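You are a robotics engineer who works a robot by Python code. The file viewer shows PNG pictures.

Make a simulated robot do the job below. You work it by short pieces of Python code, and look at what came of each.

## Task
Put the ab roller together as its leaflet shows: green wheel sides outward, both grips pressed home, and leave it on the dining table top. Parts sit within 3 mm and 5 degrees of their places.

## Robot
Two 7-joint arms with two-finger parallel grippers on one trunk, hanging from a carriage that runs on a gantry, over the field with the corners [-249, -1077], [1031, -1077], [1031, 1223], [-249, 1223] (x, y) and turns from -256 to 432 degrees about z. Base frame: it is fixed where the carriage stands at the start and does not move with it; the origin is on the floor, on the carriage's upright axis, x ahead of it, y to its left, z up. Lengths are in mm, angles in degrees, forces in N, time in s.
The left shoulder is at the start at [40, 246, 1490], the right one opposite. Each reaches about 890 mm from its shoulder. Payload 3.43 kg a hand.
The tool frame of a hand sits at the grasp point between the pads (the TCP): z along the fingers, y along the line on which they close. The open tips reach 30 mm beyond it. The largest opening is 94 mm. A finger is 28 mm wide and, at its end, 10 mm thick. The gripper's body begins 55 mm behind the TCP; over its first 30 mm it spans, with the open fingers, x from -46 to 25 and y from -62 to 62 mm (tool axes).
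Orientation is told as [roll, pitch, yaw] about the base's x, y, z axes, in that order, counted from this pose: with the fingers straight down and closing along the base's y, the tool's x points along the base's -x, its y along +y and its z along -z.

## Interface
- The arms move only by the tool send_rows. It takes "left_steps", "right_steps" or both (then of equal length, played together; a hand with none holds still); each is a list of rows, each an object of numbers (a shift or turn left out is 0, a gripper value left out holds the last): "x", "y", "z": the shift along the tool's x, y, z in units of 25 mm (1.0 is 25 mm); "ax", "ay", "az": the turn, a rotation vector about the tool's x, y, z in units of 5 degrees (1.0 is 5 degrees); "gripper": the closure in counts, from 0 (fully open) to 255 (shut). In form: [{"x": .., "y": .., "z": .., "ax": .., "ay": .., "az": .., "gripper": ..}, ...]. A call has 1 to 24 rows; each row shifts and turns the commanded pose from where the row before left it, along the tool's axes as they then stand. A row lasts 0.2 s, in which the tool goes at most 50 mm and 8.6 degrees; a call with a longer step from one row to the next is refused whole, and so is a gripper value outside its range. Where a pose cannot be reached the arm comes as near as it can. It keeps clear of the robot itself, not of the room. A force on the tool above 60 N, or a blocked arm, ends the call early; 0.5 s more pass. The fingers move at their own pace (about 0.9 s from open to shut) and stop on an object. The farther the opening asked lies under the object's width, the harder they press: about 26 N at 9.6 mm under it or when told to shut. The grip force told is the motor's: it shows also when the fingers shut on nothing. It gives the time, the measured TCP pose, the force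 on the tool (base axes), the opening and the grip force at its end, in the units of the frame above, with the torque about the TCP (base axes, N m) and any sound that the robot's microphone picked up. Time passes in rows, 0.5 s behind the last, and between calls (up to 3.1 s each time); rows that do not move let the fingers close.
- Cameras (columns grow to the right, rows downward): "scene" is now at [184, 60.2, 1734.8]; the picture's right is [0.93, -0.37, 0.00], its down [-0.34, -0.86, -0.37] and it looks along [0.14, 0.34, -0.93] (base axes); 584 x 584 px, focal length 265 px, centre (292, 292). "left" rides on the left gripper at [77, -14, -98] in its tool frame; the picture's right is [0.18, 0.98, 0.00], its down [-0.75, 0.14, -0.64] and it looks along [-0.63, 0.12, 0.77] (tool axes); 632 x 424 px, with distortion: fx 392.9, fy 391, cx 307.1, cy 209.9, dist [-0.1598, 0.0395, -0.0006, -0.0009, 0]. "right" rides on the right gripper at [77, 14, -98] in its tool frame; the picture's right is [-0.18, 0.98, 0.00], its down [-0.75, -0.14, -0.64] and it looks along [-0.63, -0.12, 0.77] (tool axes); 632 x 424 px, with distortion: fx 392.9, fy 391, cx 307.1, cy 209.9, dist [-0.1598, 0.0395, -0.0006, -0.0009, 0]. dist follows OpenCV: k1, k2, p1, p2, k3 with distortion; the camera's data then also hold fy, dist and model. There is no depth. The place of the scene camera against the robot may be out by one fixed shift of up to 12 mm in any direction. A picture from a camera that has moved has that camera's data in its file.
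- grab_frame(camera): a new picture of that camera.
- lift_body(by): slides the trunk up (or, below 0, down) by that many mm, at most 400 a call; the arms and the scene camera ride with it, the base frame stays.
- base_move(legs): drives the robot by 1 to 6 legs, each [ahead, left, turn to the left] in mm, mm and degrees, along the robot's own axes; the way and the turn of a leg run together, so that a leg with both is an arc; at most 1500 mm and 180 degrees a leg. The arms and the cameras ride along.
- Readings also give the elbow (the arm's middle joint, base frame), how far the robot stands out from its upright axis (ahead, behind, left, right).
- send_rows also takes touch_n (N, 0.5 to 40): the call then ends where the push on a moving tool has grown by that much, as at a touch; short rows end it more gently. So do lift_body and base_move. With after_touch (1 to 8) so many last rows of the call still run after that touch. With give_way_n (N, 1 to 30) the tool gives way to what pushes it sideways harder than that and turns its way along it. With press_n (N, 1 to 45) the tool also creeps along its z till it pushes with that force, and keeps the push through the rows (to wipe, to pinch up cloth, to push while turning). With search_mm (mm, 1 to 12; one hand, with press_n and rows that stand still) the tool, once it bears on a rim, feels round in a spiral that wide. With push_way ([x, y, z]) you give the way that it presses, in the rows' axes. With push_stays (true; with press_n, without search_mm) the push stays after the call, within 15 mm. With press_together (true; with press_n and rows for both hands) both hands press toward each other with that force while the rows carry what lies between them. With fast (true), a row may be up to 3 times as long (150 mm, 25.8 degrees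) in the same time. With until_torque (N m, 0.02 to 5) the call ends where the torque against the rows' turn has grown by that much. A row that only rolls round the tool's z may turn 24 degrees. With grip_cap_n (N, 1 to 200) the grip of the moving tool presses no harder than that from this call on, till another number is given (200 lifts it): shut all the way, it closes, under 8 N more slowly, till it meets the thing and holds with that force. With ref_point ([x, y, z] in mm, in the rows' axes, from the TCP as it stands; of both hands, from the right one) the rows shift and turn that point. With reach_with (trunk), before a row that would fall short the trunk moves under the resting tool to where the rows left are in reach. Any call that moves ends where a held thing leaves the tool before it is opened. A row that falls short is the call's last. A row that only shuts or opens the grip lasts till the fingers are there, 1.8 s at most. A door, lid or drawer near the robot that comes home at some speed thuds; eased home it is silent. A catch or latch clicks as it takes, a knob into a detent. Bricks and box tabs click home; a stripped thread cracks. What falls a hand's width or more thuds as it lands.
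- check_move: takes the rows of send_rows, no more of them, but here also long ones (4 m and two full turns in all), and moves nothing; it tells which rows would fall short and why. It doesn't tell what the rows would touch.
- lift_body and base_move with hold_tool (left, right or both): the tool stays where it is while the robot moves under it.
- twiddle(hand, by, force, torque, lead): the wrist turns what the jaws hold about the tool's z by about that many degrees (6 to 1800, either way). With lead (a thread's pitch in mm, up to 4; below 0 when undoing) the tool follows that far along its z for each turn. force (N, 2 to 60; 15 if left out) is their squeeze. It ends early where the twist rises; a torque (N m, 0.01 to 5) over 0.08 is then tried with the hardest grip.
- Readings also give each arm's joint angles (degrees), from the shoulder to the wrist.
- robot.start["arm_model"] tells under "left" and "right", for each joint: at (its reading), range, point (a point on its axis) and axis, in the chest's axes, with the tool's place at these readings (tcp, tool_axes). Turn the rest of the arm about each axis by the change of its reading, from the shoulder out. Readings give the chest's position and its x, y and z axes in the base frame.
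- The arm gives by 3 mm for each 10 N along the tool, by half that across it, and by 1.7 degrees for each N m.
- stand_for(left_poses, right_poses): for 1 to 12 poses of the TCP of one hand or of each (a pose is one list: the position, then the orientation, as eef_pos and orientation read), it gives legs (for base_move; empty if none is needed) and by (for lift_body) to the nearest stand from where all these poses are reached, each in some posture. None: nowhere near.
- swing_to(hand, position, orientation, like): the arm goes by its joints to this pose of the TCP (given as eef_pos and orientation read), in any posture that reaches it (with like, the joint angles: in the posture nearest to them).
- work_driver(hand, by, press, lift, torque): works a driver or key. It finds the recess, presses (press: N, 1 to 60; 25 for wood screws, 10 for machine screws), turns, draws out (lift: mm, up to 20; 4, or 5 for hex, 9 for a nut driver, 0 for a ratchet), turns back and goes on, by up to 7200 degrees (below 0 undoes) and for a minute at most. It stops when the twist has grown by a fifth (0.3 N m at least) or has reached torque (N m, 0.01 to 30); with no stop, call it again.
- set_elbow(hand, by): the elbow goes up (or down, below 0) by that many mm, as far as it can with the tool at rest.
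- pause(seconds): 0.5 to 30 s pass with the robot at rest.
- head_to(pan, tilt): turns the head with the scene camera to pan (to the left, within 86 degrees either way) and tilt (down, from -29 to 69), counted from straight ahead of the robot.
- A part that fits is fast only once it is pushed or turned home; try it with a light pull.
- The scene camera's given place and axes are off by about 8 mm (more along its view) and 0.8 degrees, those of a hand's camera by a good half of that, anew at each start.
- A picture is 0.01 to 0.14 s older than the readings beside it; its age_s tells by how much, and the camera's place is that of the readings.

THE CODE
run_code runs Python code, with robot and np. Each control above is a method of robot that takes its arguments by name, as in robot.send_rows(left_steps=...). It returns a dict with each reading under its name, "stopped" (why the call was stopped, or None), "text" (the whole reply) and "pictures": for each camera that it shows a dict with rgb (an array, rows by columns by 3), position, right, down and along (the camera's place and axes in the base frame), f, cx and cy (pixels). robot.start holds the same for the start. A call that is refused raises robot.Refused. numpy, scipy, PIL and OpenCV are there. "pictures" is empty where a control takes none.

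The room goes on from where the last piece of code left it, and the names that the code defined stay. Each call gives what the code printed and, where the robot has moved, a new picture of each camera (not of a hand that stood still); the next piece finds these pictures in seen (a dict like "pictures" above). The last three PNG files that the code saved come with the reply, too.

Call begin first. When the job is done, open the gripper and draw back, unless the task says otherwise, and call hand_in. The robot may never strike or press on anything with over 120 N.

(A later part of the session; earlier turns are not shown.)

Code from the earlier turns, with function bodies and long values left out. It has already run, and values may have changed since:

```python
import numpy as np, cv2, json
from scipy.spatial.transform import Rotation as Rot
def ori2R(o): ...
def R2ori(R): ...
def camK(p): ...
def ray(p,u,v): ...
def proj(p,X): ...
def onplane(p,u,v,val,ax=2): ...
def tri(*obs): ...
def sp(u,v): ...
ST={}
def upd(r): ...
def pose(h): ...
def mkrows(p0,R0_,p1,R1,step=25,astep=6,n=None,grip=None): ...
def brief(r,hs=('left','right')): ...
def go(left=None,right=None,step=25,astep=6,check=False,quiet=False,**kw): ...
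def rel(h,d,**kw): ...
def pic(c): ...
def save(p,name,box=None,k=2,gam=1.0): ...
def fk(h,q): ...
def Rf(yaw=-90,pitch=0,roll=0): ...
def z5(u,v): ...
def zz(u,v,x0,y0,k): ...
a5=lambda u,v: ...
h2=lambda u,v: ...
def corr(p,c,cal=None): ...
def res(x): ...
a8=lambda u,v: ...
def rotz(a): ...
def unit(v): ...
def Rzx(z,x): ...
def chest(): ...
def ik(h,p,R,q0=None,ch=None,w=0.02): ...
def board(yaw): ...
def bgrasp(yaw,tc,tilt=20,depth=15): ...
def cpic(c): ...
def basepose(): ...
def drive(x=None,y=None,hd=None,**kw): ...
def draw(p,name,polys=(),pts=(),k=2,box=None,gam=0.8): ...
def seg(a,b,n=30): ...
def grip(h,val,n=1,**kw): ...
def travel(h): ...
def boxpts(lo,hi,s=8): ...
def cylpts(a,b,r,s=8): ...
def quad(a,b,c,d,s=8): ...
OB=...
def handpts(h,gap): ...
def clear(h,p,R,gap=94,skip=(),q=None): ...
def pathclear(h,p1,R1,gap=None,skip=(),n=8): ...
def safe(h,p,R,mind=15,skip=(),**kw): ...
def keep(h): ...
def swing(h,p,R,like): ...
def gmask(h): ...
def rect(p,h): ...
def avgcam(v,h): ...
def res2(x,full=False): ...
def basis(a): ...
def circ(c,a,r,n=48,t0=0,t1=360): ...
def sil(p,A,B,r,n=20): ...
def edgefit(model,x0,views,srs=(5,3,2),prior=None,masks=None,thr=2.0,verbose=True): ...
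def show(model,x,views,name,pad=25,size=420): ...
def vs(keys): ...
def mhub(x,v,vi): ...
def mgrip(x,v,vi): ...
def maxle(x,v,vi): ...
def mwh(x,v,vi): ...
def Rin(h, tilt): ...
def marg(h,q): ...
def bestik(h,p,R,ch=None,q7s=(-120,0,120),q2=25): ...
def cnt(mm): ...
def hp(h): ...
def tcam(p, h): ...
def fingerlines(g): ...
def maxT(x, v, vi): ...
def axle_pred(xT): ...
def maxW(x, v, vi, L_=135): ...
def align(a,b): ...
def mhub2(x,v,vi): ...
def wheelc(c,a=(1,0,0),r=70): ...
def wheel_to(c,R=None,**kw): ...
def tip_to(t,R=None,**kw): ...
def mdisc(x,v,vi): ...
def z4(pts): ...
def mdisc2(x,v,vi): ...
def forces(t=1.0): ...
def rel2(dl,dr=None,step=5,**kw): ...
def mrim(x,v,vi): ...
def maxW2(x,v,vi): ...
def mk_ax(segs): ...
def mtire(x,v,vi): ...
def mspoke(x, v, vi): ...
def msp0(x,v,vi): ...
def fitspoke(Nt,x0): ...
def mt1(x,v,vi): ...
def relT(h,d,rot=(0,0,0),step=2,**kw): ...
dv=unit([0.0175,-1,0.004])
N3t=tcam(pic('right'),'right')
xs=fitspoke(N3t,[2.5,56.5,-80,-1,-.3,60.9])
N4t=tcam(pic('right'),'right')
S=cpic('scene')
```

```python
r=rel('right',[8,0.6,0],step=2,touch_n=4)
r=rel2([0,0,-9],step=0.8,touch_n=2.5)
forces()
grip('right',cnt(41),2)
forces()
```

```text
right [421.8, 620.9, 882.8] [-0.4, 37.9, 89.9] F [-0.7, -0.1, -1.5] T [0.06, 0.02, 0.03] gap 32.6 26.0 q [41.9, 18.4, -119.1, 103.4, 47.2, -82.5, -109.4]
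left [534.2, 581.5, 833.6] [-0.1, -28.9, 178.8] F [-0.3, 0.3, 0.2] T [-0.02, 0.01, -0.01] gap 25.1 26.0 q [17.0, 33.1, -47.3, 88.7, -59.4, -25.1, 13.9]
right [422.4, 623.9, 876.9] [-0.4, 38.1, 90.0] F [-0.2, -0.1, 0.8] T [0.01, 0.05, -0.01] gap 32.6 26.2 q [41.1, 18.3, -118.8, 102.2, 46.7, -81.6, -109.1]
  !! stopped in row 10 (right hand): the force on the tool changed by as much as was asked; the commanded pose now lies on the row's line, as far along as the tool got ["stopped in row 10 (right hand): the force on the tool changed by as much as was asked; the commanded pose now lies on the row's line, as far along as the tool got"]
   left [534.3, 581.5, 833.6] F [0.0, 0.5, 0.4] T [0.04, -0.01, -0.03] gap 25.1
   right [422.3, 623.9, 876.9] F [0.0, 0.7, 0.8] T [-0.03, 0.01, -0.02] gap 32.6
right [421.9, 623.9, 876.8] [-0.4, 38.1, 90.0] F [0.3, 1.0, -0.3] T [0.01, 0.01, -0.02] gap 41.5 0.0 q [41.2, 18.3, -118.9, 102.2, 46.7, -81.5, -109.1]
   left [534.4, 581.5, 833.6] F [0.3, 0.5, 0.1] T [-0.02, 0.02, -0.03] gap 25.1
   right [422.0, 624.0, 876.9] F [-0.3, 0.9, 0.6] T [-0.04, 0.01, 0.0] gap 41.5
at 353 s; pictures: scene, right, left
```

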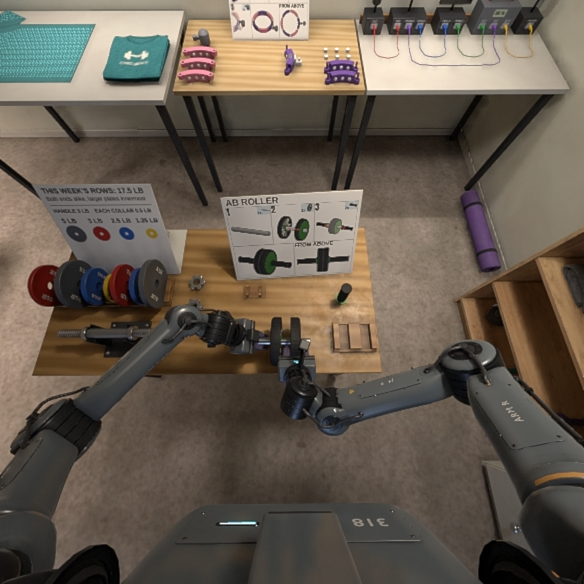

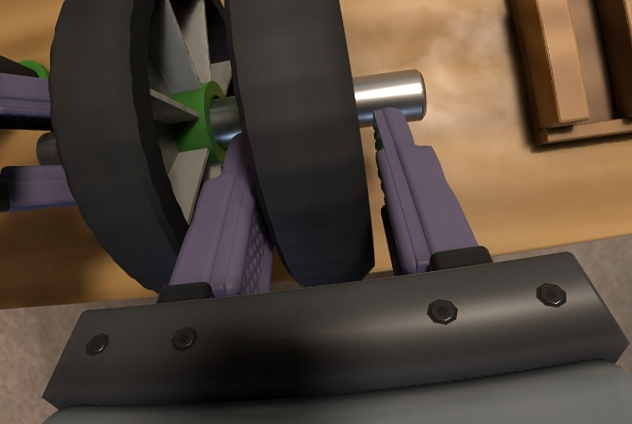

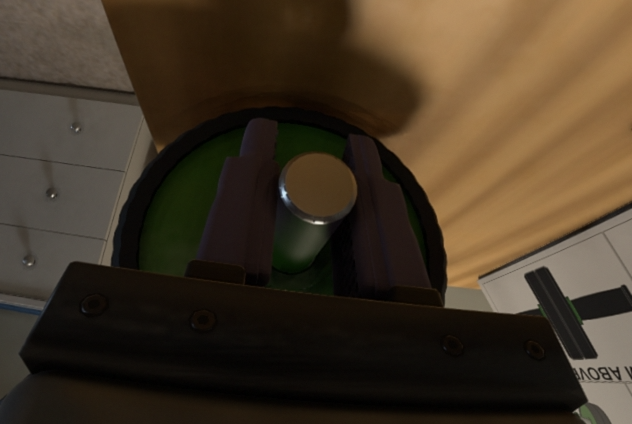

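```python
r=relT('right',[0,0,-72],step=6,touch_n=4)
OB['wA']=cylpts([466,581,838],[496,581,838],73,6);OB['wB']=cylpts([408,581,838],[438,581,838],73,6)
def Rgr(h,t,roll):  # roll>0: camera toward the robot (+y)
    return Rot.from_euler('x',-roll,degrees=True).as_matrix()@Rin(h,t)
for base in [(431,942,1405),(380,900,1440),(466,880,1440),(466,880,1390)]:
    ch=(np.array(base,float),rotz(-90));print(base)
    for roll in (-25,0,20,40):
        o=[]
        for h,x in (('right',310),('right',380),('left',560),('left',630)):
            q,e,pts=ik(h,[x,581,832],Rgr(h,28,roll),q0=[10,30,-30,65,-55,0,140] if roll>=0 else [25,40,-75,70,-25,40,-140],ch=ch,w=.06);o+=[q,e]
        print(' ',roll,*o)
```

```text
right [421.1, 667.2, 934.1] [-0.4, 38.0, 90.0] F [-0.1, 0.6, -0.3] T [-0.05, 0.01, 0.02] gap 41.5 0.1 q [56.5, 11.1, -135.4, 115.1, 51.4, -96.4, -96.7]
(431, 942, 1405)
  -25 [  39.   37.  -88.   65.  -38.   42. -145.] 0.0 [  38.   31.  -86.   66.  -37.   36. -142.] 0.0 [  40.   38.  -88.   65.  -38.   43. -146.] 0.0 [  42.   42.  -93.   61.  -39.   52. -149.] 0.1
  0 [  9.  26. -25.  66. -70.   7. 166.] 0.0 [  8.  20. -27.  68. -66.   1. 168.] 0.0 [  9.  27. -25.  66. -71.   7. 165.] 0.0 [ 11.  32. -24.  59. -76.  14. 160.] 0.0
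  20 [  1.  28. -23.  74. -59.   9. 150.] 0.0 [  2.  22. -26.  75. -55.   3. 151.] 0.0 [  1.  28. -23.  73. -60.  10. 149.] 0.0 [  3.  34. -21.  68. -65.  17. 146.] 0.0
  40 [ -4.  28. -24.  76. -49.  16. 132.] 0.0 [ -3.  22. -27.  77. -45.  10. 132.] 0.0 [ -4.  29. -23.  76. -50.  17. 132.] 0.0 [ -3.  35. -21.  71. -55.  24. 130.] 0.0
(380, 900, 1440)
  -25 [  34.   32.  -87.   65.  -34.   37. -146.] 0.0 [  33.   25.  -86.   63.  -32.   32. -143.] 0.0 [  36.   40.  -92.   61.  -35.   49. -151.] 0.1 [  40.   43.  -99.   56.  -33.   58. -153.] 0.1
  0 [  4.  21. -27.  66. -64.   4. 162.] 0.0 [  4.  14. -29.  65. -60.  -1. 162.] 0.0 [  6.  30. -25.  59. -72.  13. 156.] 0.0 [ 11.  35. -28.  48. -77.  20. 149.] 0.1
  20 [ -3.  23. -27.  72. -53.   7. 145.] 0.0 [ -2.  16. -30.  72. -49.   2. 145.] 0.0 [ -1.  32. -23.  67. -61.  18. 142.] 0.0 [  2.  37. -24.  59. -66.  25. 137.] 0.0
  40 [ -6.  24. -28.  73. -44.  15. 127.] 0.0 [ -5.  17. -32.  73. -39.  10. 126.] 0.0 [ -6.  32. -24.  69. -51.  26. 125.] 0.0 [ -3.  38. -25.  61. -56.  34. 122.] 0.1
(466, 880, 1440)
  -25 [  33.   41.  -89.   66.  -35.   43. -150.] 0.0 [  31.   36.  -87.   68.  -33.   36. -147.] 0.0 [  32.   36.  -87.   68.  -33.   37. -147.] 0.0 [  33.   42.  -89.   66.  -35.   44. -151.] 0.0
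  0 [  2.  29. -24.  66. -69.  11. 159.] 0.0 [  1.  24. -26.  69. -64.   5. 162.] 0.0 [  1.  24. -26.  69. -65.   5. 161.] 0.0 [  2.  30. -24.  65. -69.  12. 158.] 0.0
  20 [ -6.  31. -23.  72. -58.  15. 143.] 0.0 [ -6.  25. -26.  75. -53.   9. 145.] 0.0 [ -6.  26. -25.  75. -54.   9. 145.] 0.0 [ -5.  31. -23.  71. -59.  16. 143.] 0.0
  40 [-10.  31. -24.  73. -49.  23. 125.] 0.0 [-10.  26. -27.  76. -44.  17. 126.] 0.0 [-10.  26. -27.  76. -44.  17. 126.] 0.0 [-10.  32. -24.  73. -49.  24. 125.] 0.0
(466, 880, 1390)
  -25 [  33.   48.  -84.   80.  -38.   38. -147.] 0.0 [  31.   42.  -82.   82.  -35.   31. -143.] 0.0 [  31.   43.  -82.   81.  -36.   31. -143.] 0.0 [  33.   49.  -84.   79.  -38.   39. -148.] 0.0
  0 [ -3.  33. -20.  81. -69.   9. 168.] 0.1 [ -4.  26. -21.  83. -67.   1. 170.] 0.1 [ -4.  27. -21.  83. -67.   2. 170.] 0.1 [ -3.  34. -20.  80. -70.  10. 168.] 0.1
  20 [-11.  34. -18.  86. -58.  12. 151.] 0.1 [-10.  28. -23.  88. -54.   5. 153.] 0.1 [-10.  29. -22.  88. -54.   5. 152.] 0.1 [-11.  35. -18.  85. -59.  12. 151.] 0.1
  40 [-16.  34. -18.  87. -49.  18. 132.] 0.1 [-15.  29. -23.  89. -44.  11. 133.] 0.1 [-15.  29. -23.  89. -44.  12. 133.] 0.1 [-16.  35. -18.  86. -49.  19. 132.] 0.1
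at 356 s; pictures: scene, right
```

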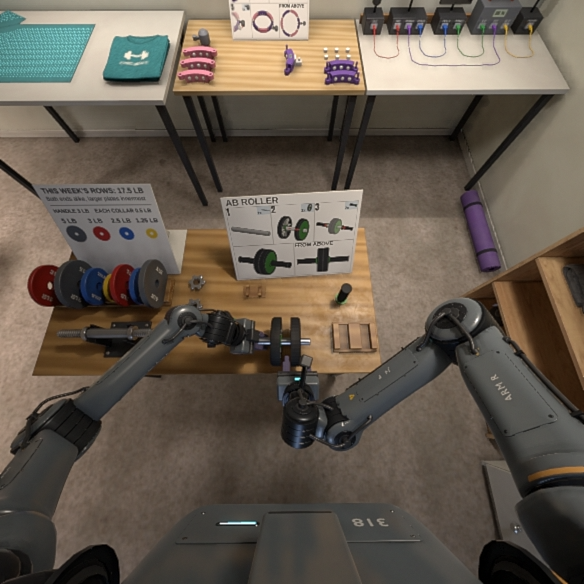

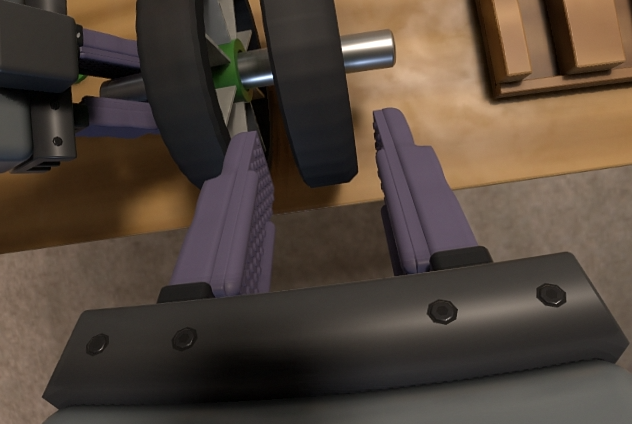

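```python
p,R=pose('right')
r=safe('right',[330,670,970],R,mind=10,step=15)
r=safe('right',[190,630,1010],R,mind=20,step=20)
print(ST['right_elbow'])
r=swing('right',[170,620,1020],Rf(-90,-40),[-30,25,-20,125,10,-50,15])
forces(0.5)
```

```text
clear {('wA', 'fing'): 38, ('wB', 'fing'): 30}
every row is in reach
right [329.1, 670.0, 970.7] [-0.4, 38.0, 90.1] F [0.5, 0.7, -0.7] T [-0.03, 0.03, -0.01] gap 41.5 0.2 q [67.5, 28.5, -138.3, 132.3, 19.1, -92.0, -68.2]
right hand would fall short: row 5, 6 (row 5: joint 3 at its end (1 is at the shoulder); short by 4.0 mm and 0.0 degrees; another posture of the arm reaches the last pose; with reach_with the robot looks for a place from which the rows are in reach)
[40.4, 630.5, 1267.1]
right [169.2, 619.5, 1019.4] [0.3, -39.9, -90.2] F [0.3, 0.1, -0.5] T [0.01, -0.01, 0.01] gap 41.5 0.0 q [-40.9, 24.1, -3.6, 141.7, -0.8, -60.0, 25.1]
   left [534.3, 581.5, 833.5] F [0.7, 0.4, -0.2] T [-0.01, 0.04, -0.01] gap 25.1
   right [169.3, 619.3, 1019.5] F [0.1, -0.3, 0.2] T [-0.01, 0.02, 0.01] gap 41.5
at 363 s; pictures: scene, right
```

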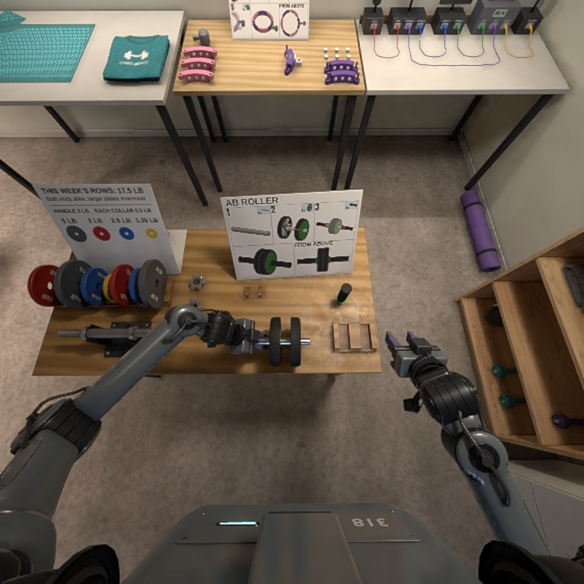

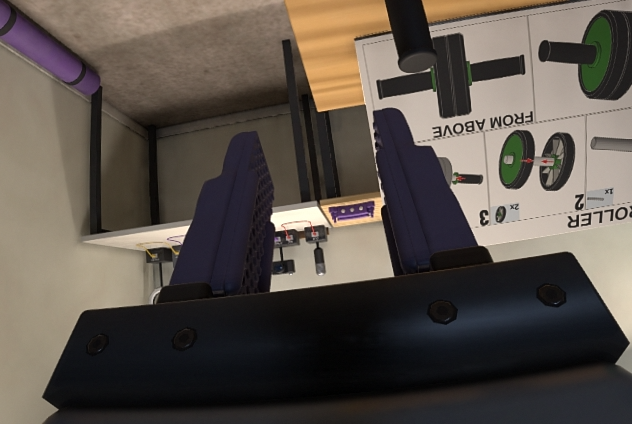

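```python
RgR=Rgr('right',28,25)
r=safe('right',[200,581,930],Rgr('right',35,90),mind=20)
if r: r=safe('right',[290,581,880],RgR,mind=20)
if r: r=safe('right',[325,581,850],RgR,mind=10,step=10)
Q1=hp('right')
def mface(x,v,vi,s_=-1):  # hub face centre, axle protrusion; s_: side (-1: -x side)
    c=x[:3];a=unit([s_,np.radians(x[4]),np.radians(x[5])])
    return [circ(c,a,18.5,60),circ(c-a*1,a,61.9,120),circ(c+a*x[3],a,9.7,40)]+sil(v,c+a*3,c+a*(x[3]-2),11,20)
draw(Q1,'a.png',mface(np.array([408,581,838,32,0,0]),Q1,0),gam=.6)
```

```text
every row is in reach
right [198.9, 580.7, 932.1] [90.1, -0.3, -125.0] F [-0.3, -0.2, 0.4] T [0.04, 0.0, 0.02] gap 41.5 0.0 q [-18.9, 26.3, 3.6, 84.3, -57.2, 35.3, 85.0]
clear {('rack', 'body'): 48, ('rack', 'fing'): 47}
every row is in reach
right [291.6, 580.4, 878.4] [44.3, 53.4, -142.1] F [0.5, 0.5, 0.2] T [-0.02, 0.01, -0.03] gap 41.5 0.0 q [-5.4, 21.7, -4.3, 82.7, -72.0, -0.7, 145.3]
clear {('rack', 'fing'): 34, ('rack', 'body'): 25, ('table', 'body'): 48, ('table', 'fing'): 51, ('wB', 'fing'): 50}
every row is in reach
right [324.4, 581.1, 851.3] [45.2, 53.0, -141.3] F [0.7, 0.5, 0.7] T [0.0, -0.01, 0.01] gap 41.5 0.1 q [-3.9, 18.3, -7.9, 77.0, -68.1, -1.6, 140.1]
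at 371 s; pictures: scene, right, a.png
```

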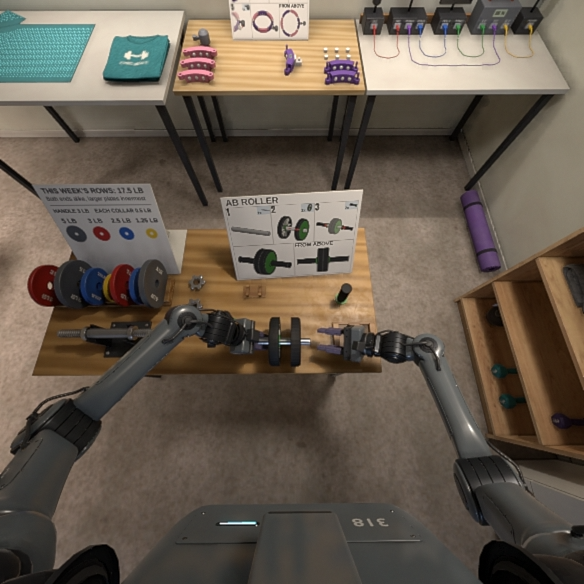

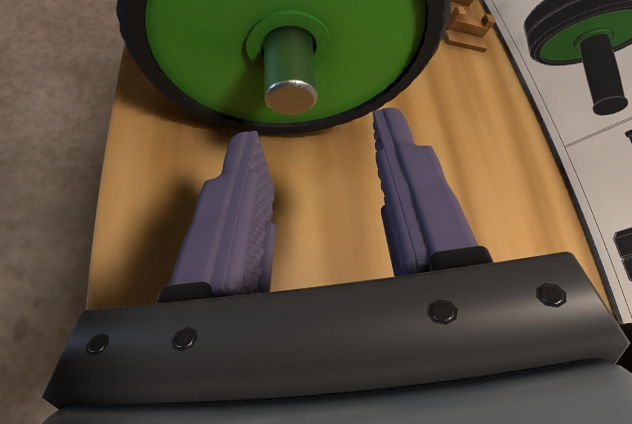

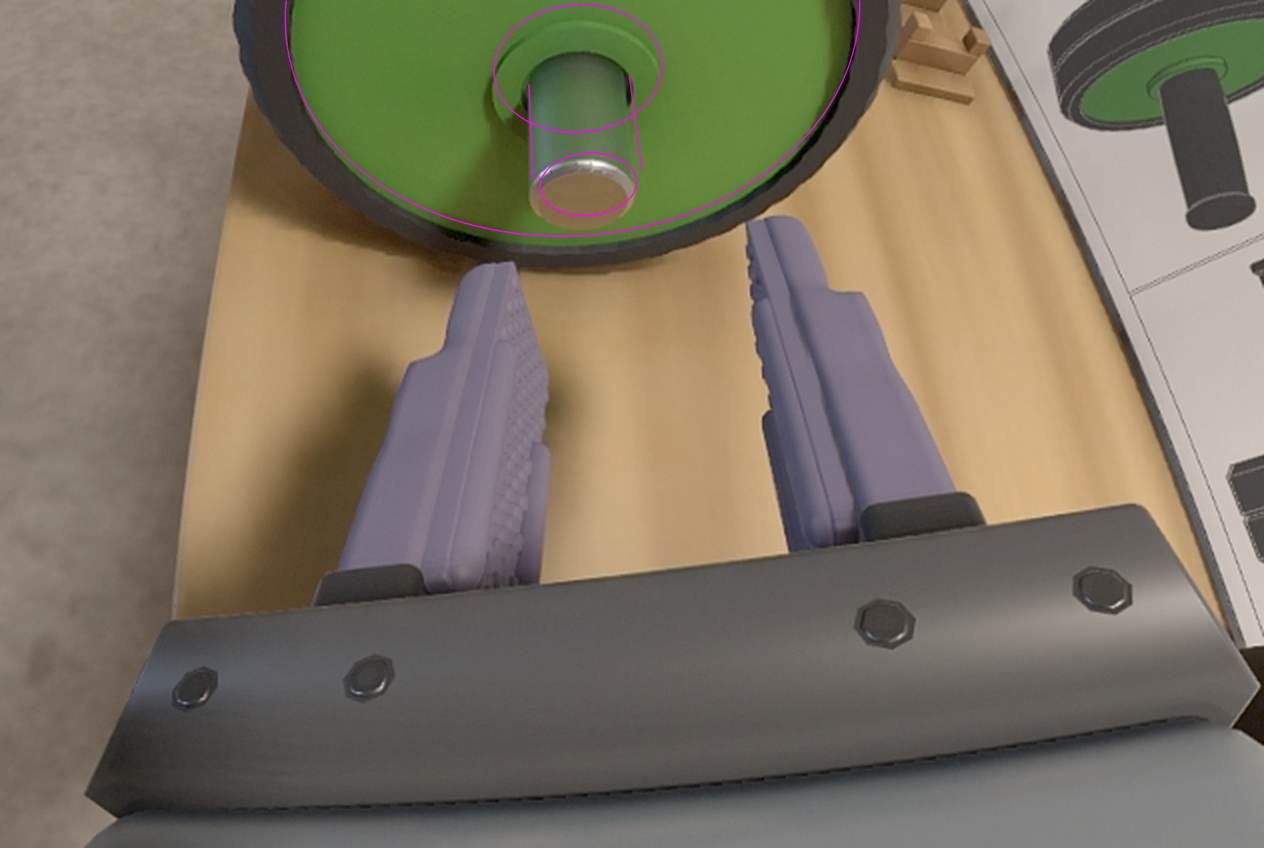

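```python
xq=edgefit(mface,[406,581,835,31,0,0],[Q1],masks=[gmask('right')],srs=(6,3,1.5),prior=[8,8,8,5,1,1]);draw(Q1,'a.png',mface(xq,Q1,0),k=3,box=(100,0,460,160),gam=.6)
grip('right',cnt(36))
r=safe('right',[365,xq[1]+1,xq[2]+3],RgR,mind=5,step=6)
Q2=hp('right');save(Q2,'b.png',None,2,.6)
```

```text
fit [408.29 580.5  833.54  33.04   0.63   0.45] n [162] med px 0.21
right [324.6, 581.3, 851.1] [45.1, 53.0, -141.2] F [0.5, -0.1, -0.7] T [-0.02, 0.0, 0.01] gap 36.4 0.1 q [-3.9, 18.3, -7.9, 77.0, -68.0, -1.7, 140.1]
clear {('table', 'fing'): 38, ('table', 'body'): 34, ('rack', 'fing'): 36, ('rack', 'body'): 13, ('wB', 'fing'): 10}
every row is in reach
right [364.2, 582.9, 833.3] [45.1, 53.0, -141.2] F [1.1, -0.6, -0.4] T [0.02, -0.01, -0.01] gap 36.4 0.0 q [-2.9, 14.4, -11.1, 73.7, -64.2, -3.5, 137.4]
at 373 s; pictures: scene, right, a.png, b.png
```

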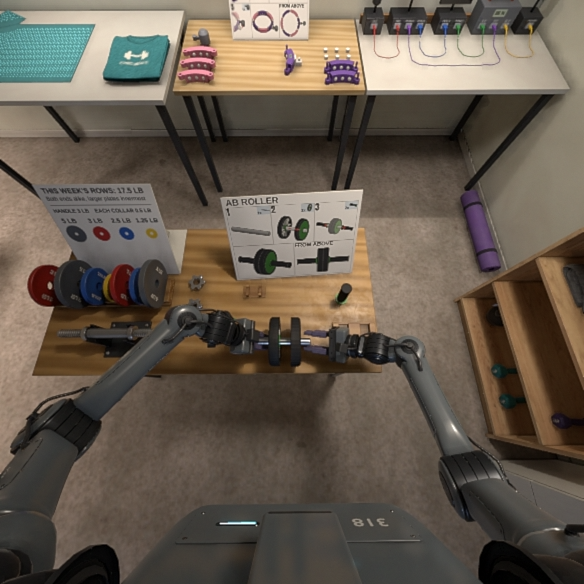

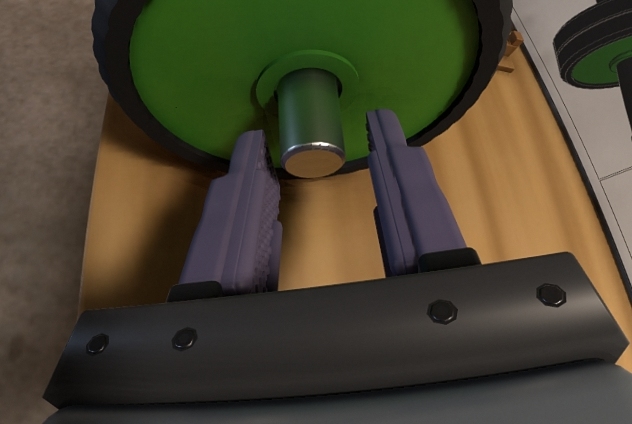

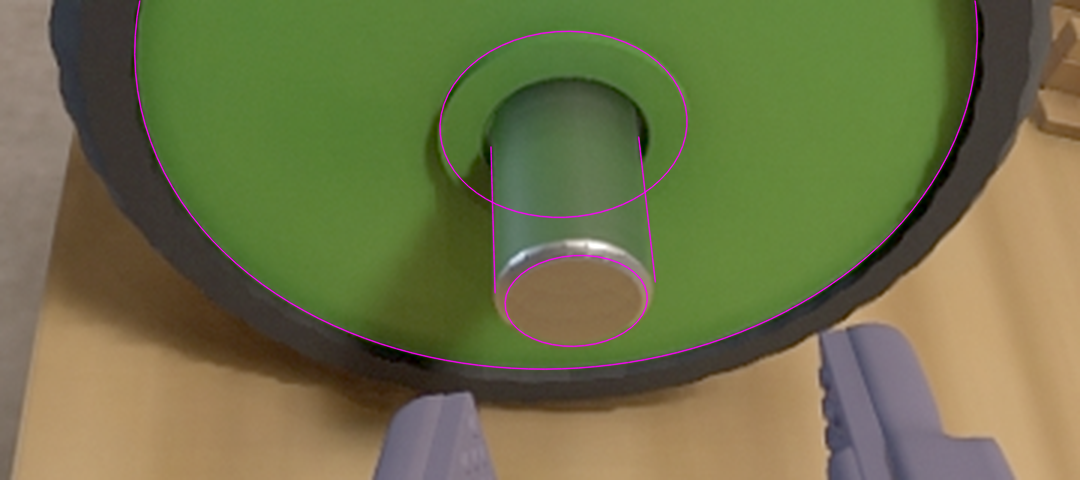

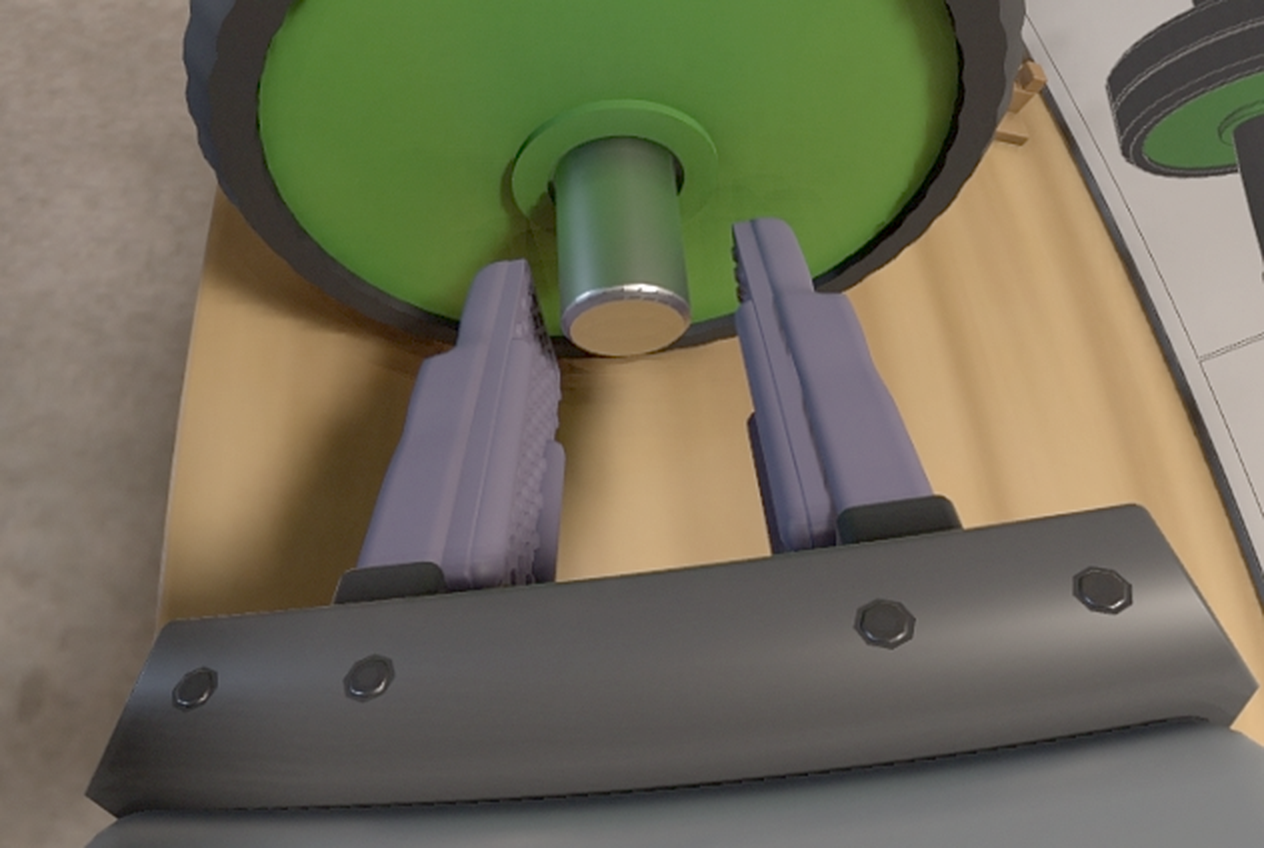

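```python
rel('left',[0,0,0.8])
r=rel('right',[36,-0.8,0],step=1.6,touch_n=6)
forces()
S=cpic('scene');save(S,'a.png',(230,305,350,385),10,.7)
```

```text
left [534.7, 580.2, 834.9] [0.0, -28.6, 178.9] F [0.4, -0.9, -2.4] T [0.0, -0.12, 0.0] gap 25.1 26.3 q [17.2, 33.1, -47.3, 88.8, -59.6, -25.3, 14.2]
right [399.3, 582.5, 832.9] [45.1, 53.0, -141.2] F [-1.3, 0.4, 0.5] T [0.04, -0.03, 0.03] gap 36.4 0.1 q [-2.7, 11.3, -13.0, 73.7, -61.5, -6.0, 137.0]
   left [534.6, 580.2, 835.2] F [0.0, -0.1, -2.8] T [-0.03, -0.01, 0.05] gap 25.1
   right [399.5, 582.3, 833.0] F [-1.5, 0.2, 0.8] T [0.01, 0.03, 0.01] gap 36.4
at 380 s; pictures: scene, right, a.png
```

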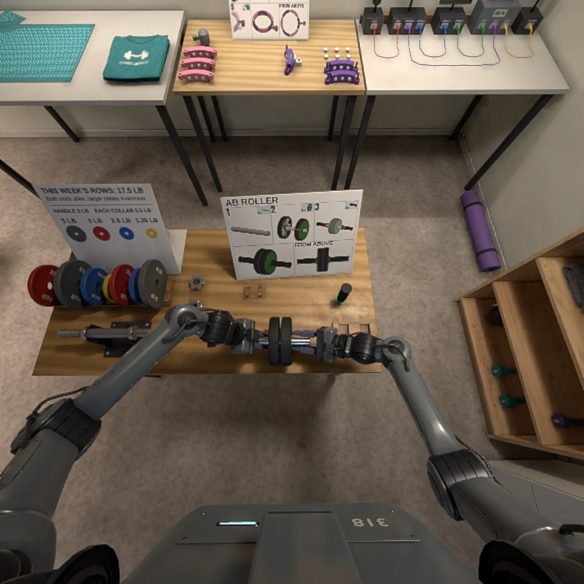

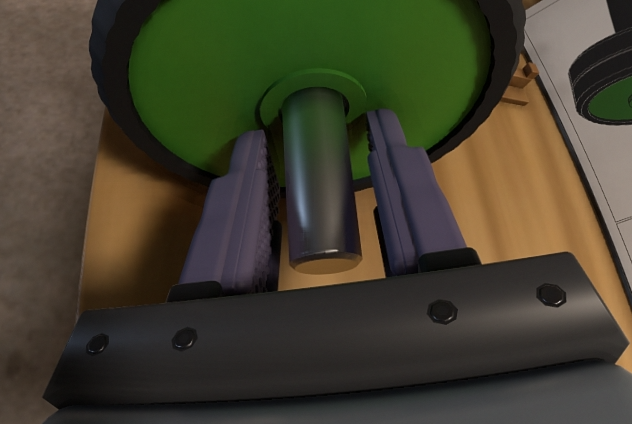

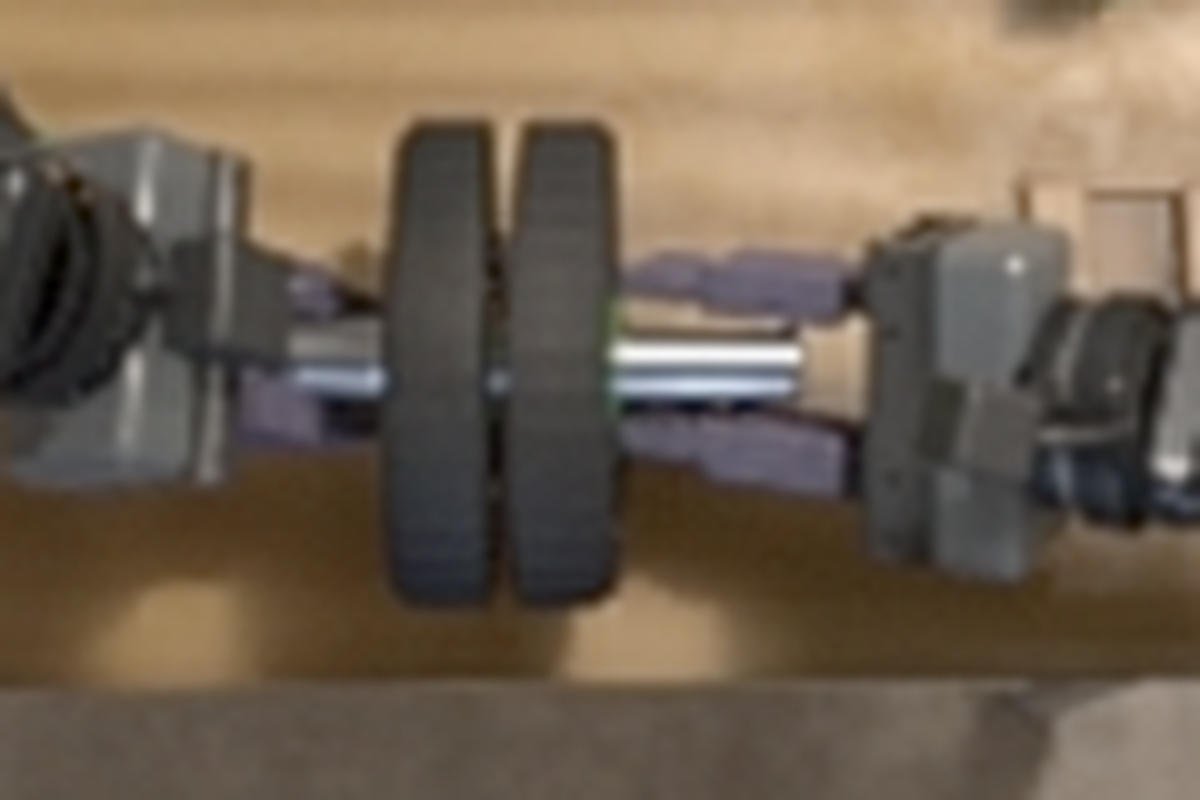

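```python
r=rel('right',[7,0,0],step=1,touch_n=3)
forces()
S=cpic('scene');save(S,'a.png',(230,305,350,385),10,.7)
rel('left',[0,0,-0.8])
rel('right',[-45,0,5],step=6)
rel('right',[-45,0,40],step=10)
Q3=hp('right')
xq=edgefit(mface,[438,580.5,833.5,63,0.6,0.4],[Q3],masks=[gmask('right')],srs=(6,3,1.5),prior=[8,8,8,5,1,1]);draw(Q3,'b.png',mface(xq,Q3,0),k=3,box=(100,0,460,200),gam=.6)
```

```text
right [407.5, 582.6, 834.2] [45.3, 53.0, -141.2] F [0.3, 0.5, -0.9] T [-0.01, -0.03, -0.03] gap 36.4 0.1 q [-2.6, 10.5, -13.5, 73.5, -60.9, -6.5, 136.8]
   left [534.6, 580.2, 835.2] F [-0.2, 0.4, -1.6] T [0.0, -0.11, 0.03] gap 25.1
   right [406.8, 582.4, 833.8] F [0.5, 0.0, 0.3] T [0.0, -0.01, -0.05] gap 36.4
left [534.8, 580.2, 834.8] [-0.2, -28.6, 178.8] F [-0.7, -0.2, -0.9] T [0.03, -0.06, 0.02] gap 25.1 26.1 q [17.2, 33.1, -47.3, 88.7, -59.6, -25.3, 14.1]
right [362.7, 582.8, 838.3] [45.1, 53.0, -141.3] F [0.4, 0.3, -0.1] T [0.0, 0.01, -0.05] gap 36.4 0.0 q [-3.3, 14.5, -10.6, 74.9, -64.6, -4.0, 138.1]
right [317.3, 582.1, 879.3] [45.1, 53.0, -141.3] F [0.4, 0.8, -0.3] T [0.01, 0.01, -0.01] gap 36.4 0.1 q [-5.9, 19.3, -5.6, 84.2, -70.1, -3.1, 145.1]
fit [438.73 580.24 833.59  63.28   0.75  -1.01] n [146] med px 0.16
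at 387 s; pictures: scene, right, a.png, b.png
```

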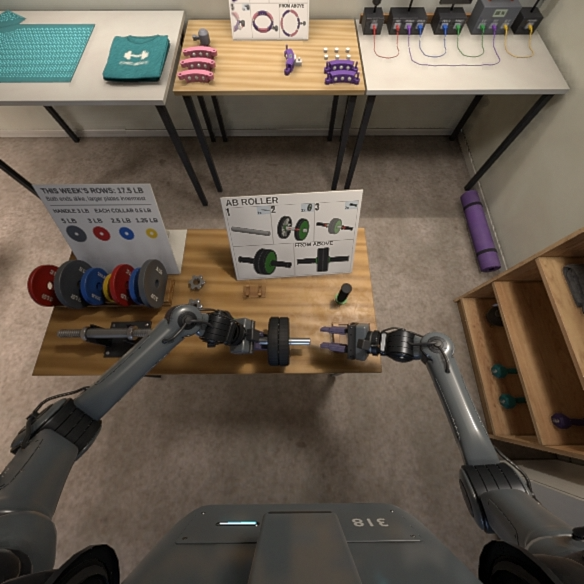

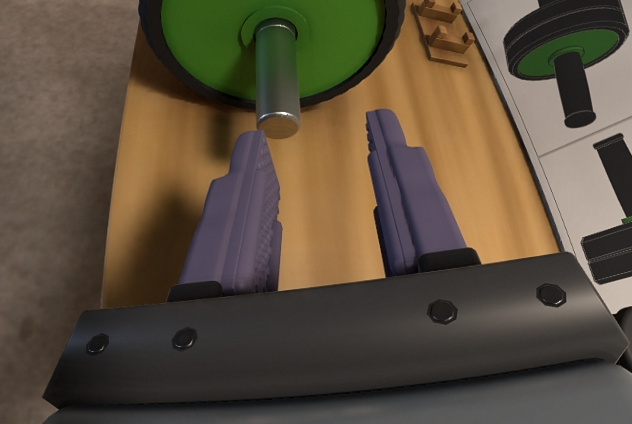

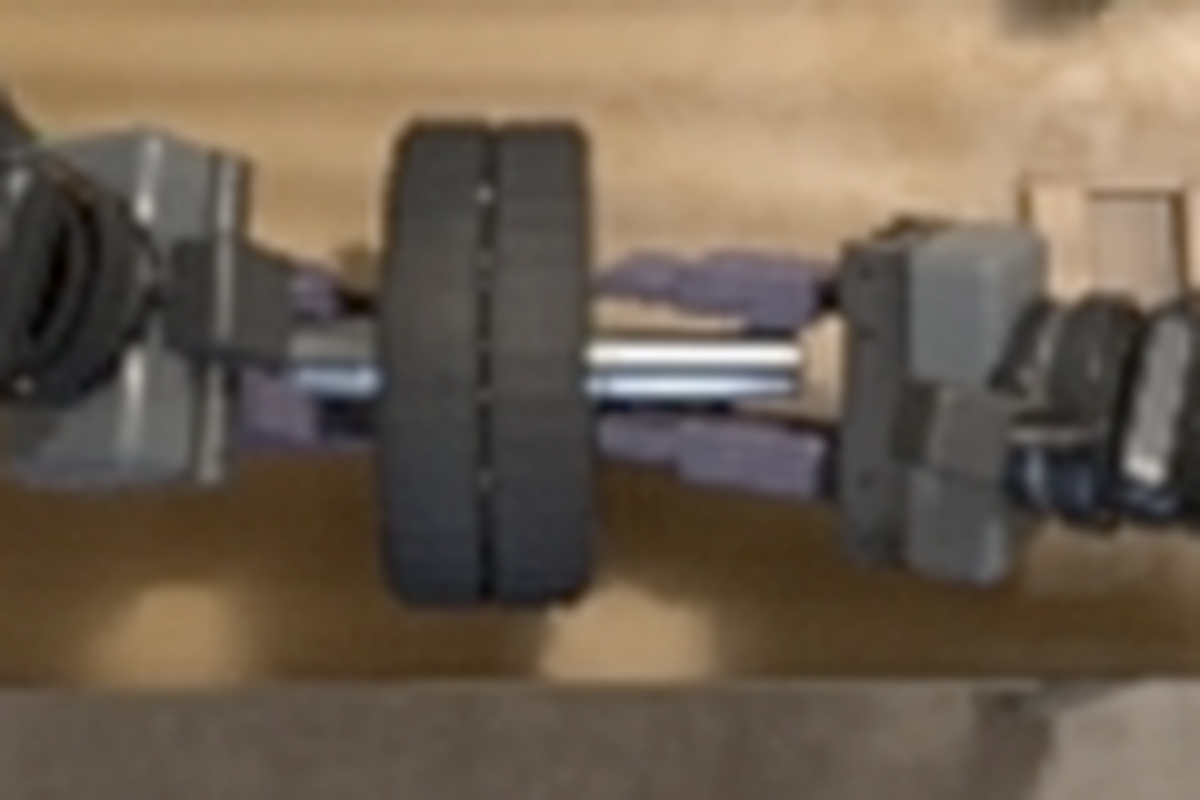

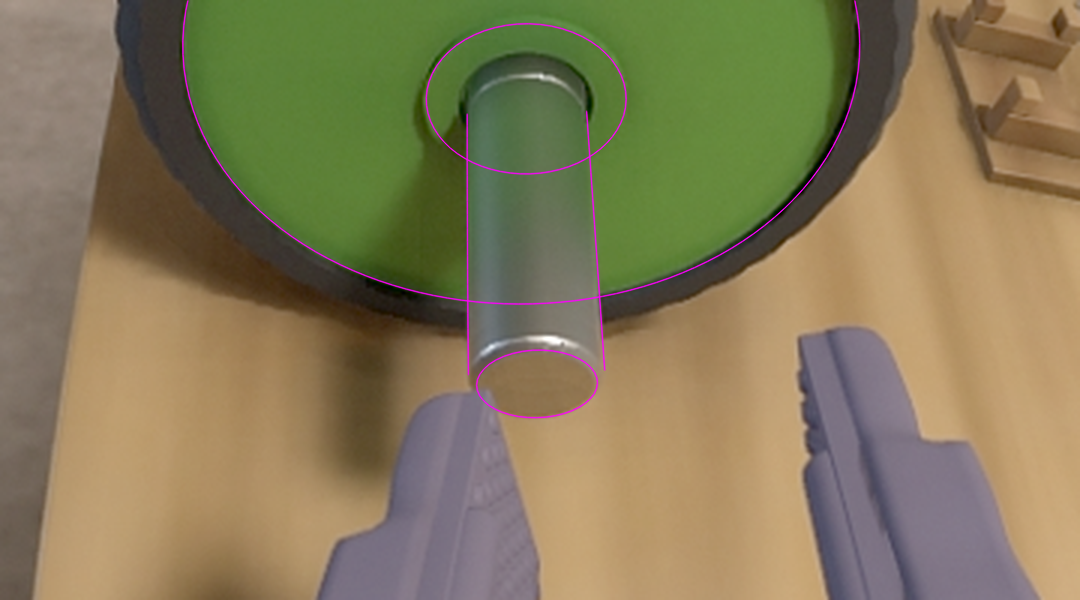

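```python
OB['wA']=cylpts([438,581,836],[500,581,836],73,6);del OB['wB']
Rp=Rf(-90,-28)
grip('right',cnt(62))
r=safe('right',[230,560,940],Rgr('right',40,90),mind=20)
if r: r=safe('right',[258,490,930],Rp,mind=20);W1=hp('right')
if r: r=safe('right',[258,475,870],Rp,mind=8,step=10);W2=hp('right')
def mgrip2(x,v,vi):
    b=np.array([x[0],x[1],x[2]]);t=b+[0,0,x[3]];d=np.array(v['position'])-b
    a,e1,e2=basis([0,0,1]);ph=np.degrees(np.arctan2(d@e2,d@e1))
    return [circ(t,[0,0,1],x[4],24,ph+100,ph+260),circ(b,[0,0,1],22,30,ph-90,ph+90)]+sil(v,b+[0,0,35],t-[0,0,35],16.6)
xg=edgefit(mgrip2,[258.5,416.5,763,104.6,16.5],[W1,W2],masks=[gmask('right')]*2,srs=(8,4,2),prior=[5,5,5,1,1]);show(mgrip2,xg,[W1,W2],'a.png',size=600)
```

```text
right [317.4, 582.2, 879.1] [45.1, 53.0, -141.3] F [-0.5, -0.2, 0.0] T [0.0, -0.02, 0.02] gap 62.4 0.0 q [-5.9, 19.3, -5.6, 84.1, -70.1, -3.1, 145.1]
clear {('rack', 'fing'): 52, ('rack', 'body'): 49}
every row is in reach
right [228.4, 558.4, 938.0] [89.5, 0.1, -130.0] F [-0.7, 1.0, -0.3] T [-0.01, 0.03, -0.03] gap 62.4 0.1 q [-19.8, 21.3, 3.4, 89.4, -50.2, 28.6, 88.8]
clear {('g1', 'fing'): 57}
every row is in reach
right [260.5, 491.1, 932.5] [0.2, -28.3, -90.2] F [-0.4, 0.4, 0.2] T [-0.01, 0.05, -0.02] gap 62.4 0.0 q [4.2, 28.7, -30.7, 109.5, -31.7, -70.9, 70.5]
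clear {('g1', 'fing'): 26, ('rack', 'fing'): 57}
every row is in reach
right [258.1, 475.6, 866.9] [-0.1, -27.8, -90.0] F [0.1, 0.4, -0.3] T [-0.01, -0.02, 0.02] gap 62.4 0.0 q [9.9, 30.6, -42.4, 97.3, -18.5, -62.1, 66.3]
fit [257.64 413.87 759.57 105.78  18.28] n [68, 78] med px 0.32
at 396 s; pictures: scene, right, a.png
```

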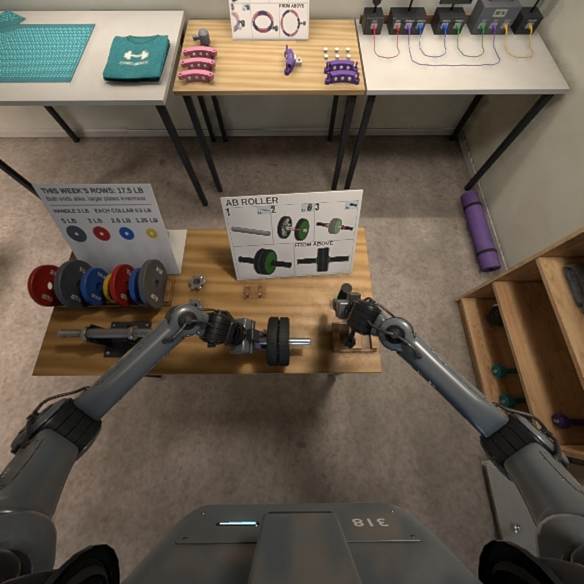

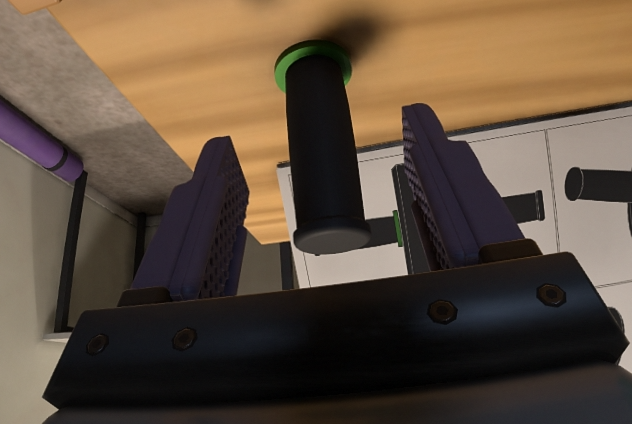

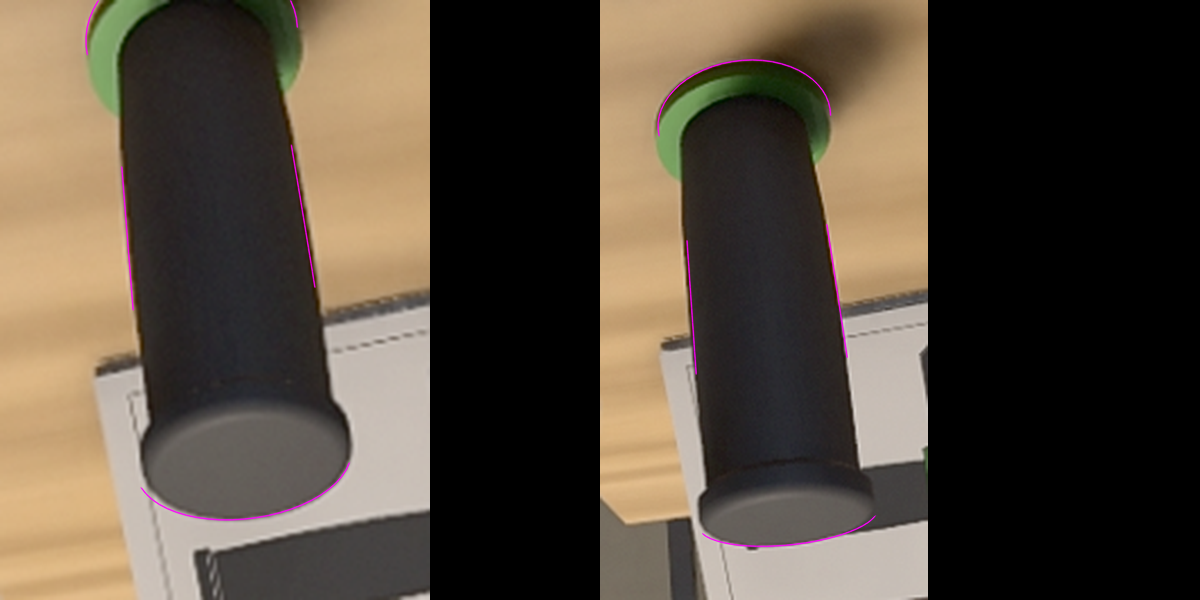

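```python
g1=np.array([257.8,414.5,761.5])
pg1=g1+[0,0,105-35]+Rp[:,2]*12
r=go(right=(pg1-Rp[:,2]*40,Rp),step=6,touch_n=2.5)
r=go(right=(pg1-Rp[:,2]*5,Rp),step=4,touch_n=2.5)
W3=hp('right');W3t=tcam(W3,'right')
def mgT(x,v,vi):  # mouth centre (tool), tilt t (deg) in x-z, side slope
    a=unit([np.sin(np.radians(x[3])),np.radians(x[4]),np.cos(np.radians(x[3]))]);b=x[:3];d=np.array(v['position'])-b
    aa,e1,e2=basis(a);ph=np.degrees(np.arctan2(d@e2,d@e1))
    return [circ(b,a,22,40,ph-75,ph+75),circ(b-a*x[5],a,22,60,ph-125,ph+125)]+sil(v,b-a*35,b-a*55,x[6],20)
pR,RR=pose('right');m0=RR.T@(g1-pR);print(m0)
xm=edgefit(mgT,[*m0,28,0,4.5,16.6],[W3t],srs=(8,4,2),prior=[4,4,4,.5,.5,1,.3]);draw(W3t,'a.png',mgT(xm,W3t,0),k=3,box=(150,0,500,320),gam=.55)
```

```text
right [257.3, 427.3, 859.5] [0.0, -27.8, -90.0] F [-0.6, 0.1, 0.9] T [0.04, 0.03, 0.04] gap 62.4 0.0 q [15.3, 25.9, -40.9, 87.2, -20.4, -58.9, 63.8]
right [258.0, 409.9, 825.3] [0.2, -28.3, -89.9] F [-0.2, -0.9, 0.1] T [0.0, 0.02, -0.02] gap 62.4 0.2 q [18.6, 24.0, -45.2, 77.7, -16.1, -52.3, 61.8]
[34.3  -0.38 53.99]
fit [31.55 -1.16 49.58 28.03 -0.51 -0.04 16.94] n [111] med px 0.07
at 401 s; pictures: scene, right, a.png
```

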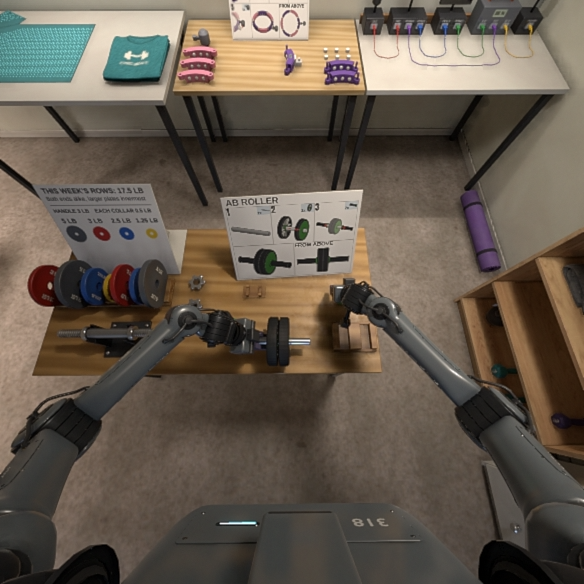

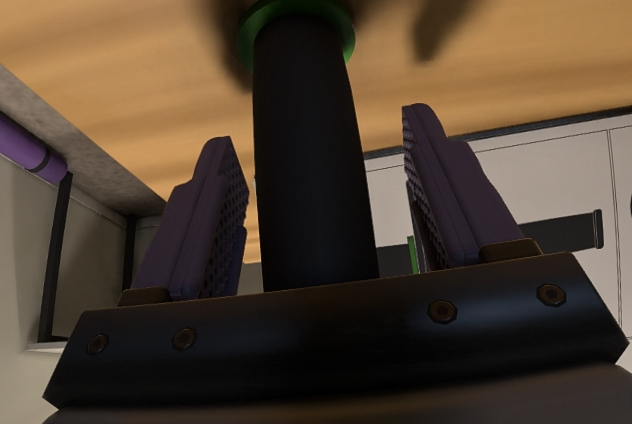

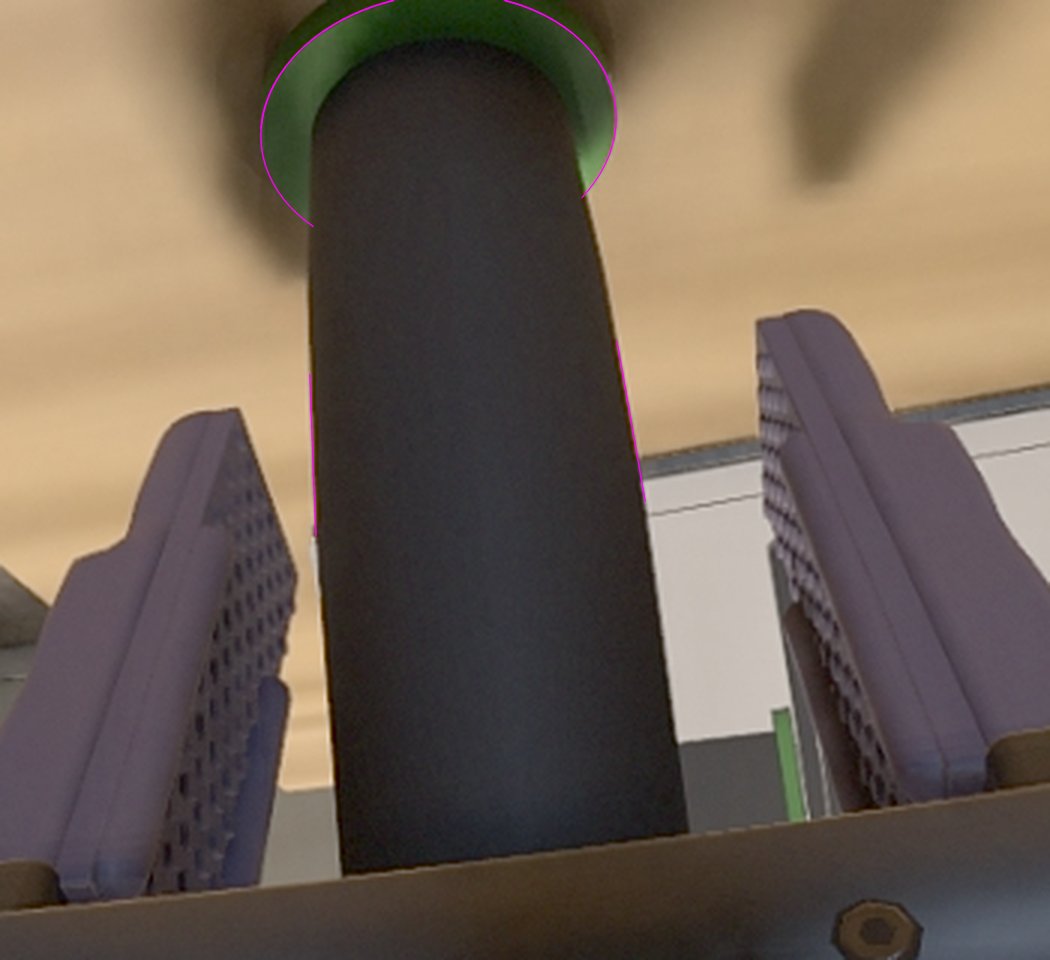

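```python
z3=lambda u,v: zz(u,v,150,0,3)
for nm,uv,y in [('L near rail end',(224,532),-31.2+1.1+2),('L far rail end',(285,682),-31.2+1.1+2),('L tip near',(238,409),-31.2+1.1),('L tip far',(297,578),-31.2+1.1)]:
    print(nm,[onplane(W3t,*z3(*uv),y+d,1).round(1) for d in(-1,0,1)])
def railx(g,x,z0,z1,s_): return seg([x,s_*(g/2-2)+1.1,z0],[x,s_*(g/2-2)+1.1,z1])
draw(W3t,'a.png',[railx(62.4,x,-50,8,s_) for x in(13,-13) for s_ in(1,-1)],pts=[[x,s_*29.2+1.1,z] for x in(13,-13) for s_ in(1,-1) for z in(10,0,-10)],k=3,box=(150,60,520,320),gam=.5)
```

```text
L near rail end [array([  6.8, -29.1,   6.6]), array([  8.5, -28.1,   4. ]), array([ 10.1, -27.1,   1.4])]
L far rail end [array([-16.5, -29.1,   7.3]), array([-14.3, -28.1,   4.7]), array([-12.1, -27.1,   2.2])]
L tip near [array([  8.8, -31.1,  31.3]), array([ 10.3, -30.1,  28.3]), array([ 11.8, -29.1,  25.3])]
L tip far [array([-18.4, -31.1,  31.3]), array([-16.2, -30.1,  28.2]), array([-14.1, -29.1,  25.2])]
at 401 s; pictures: a.png
```

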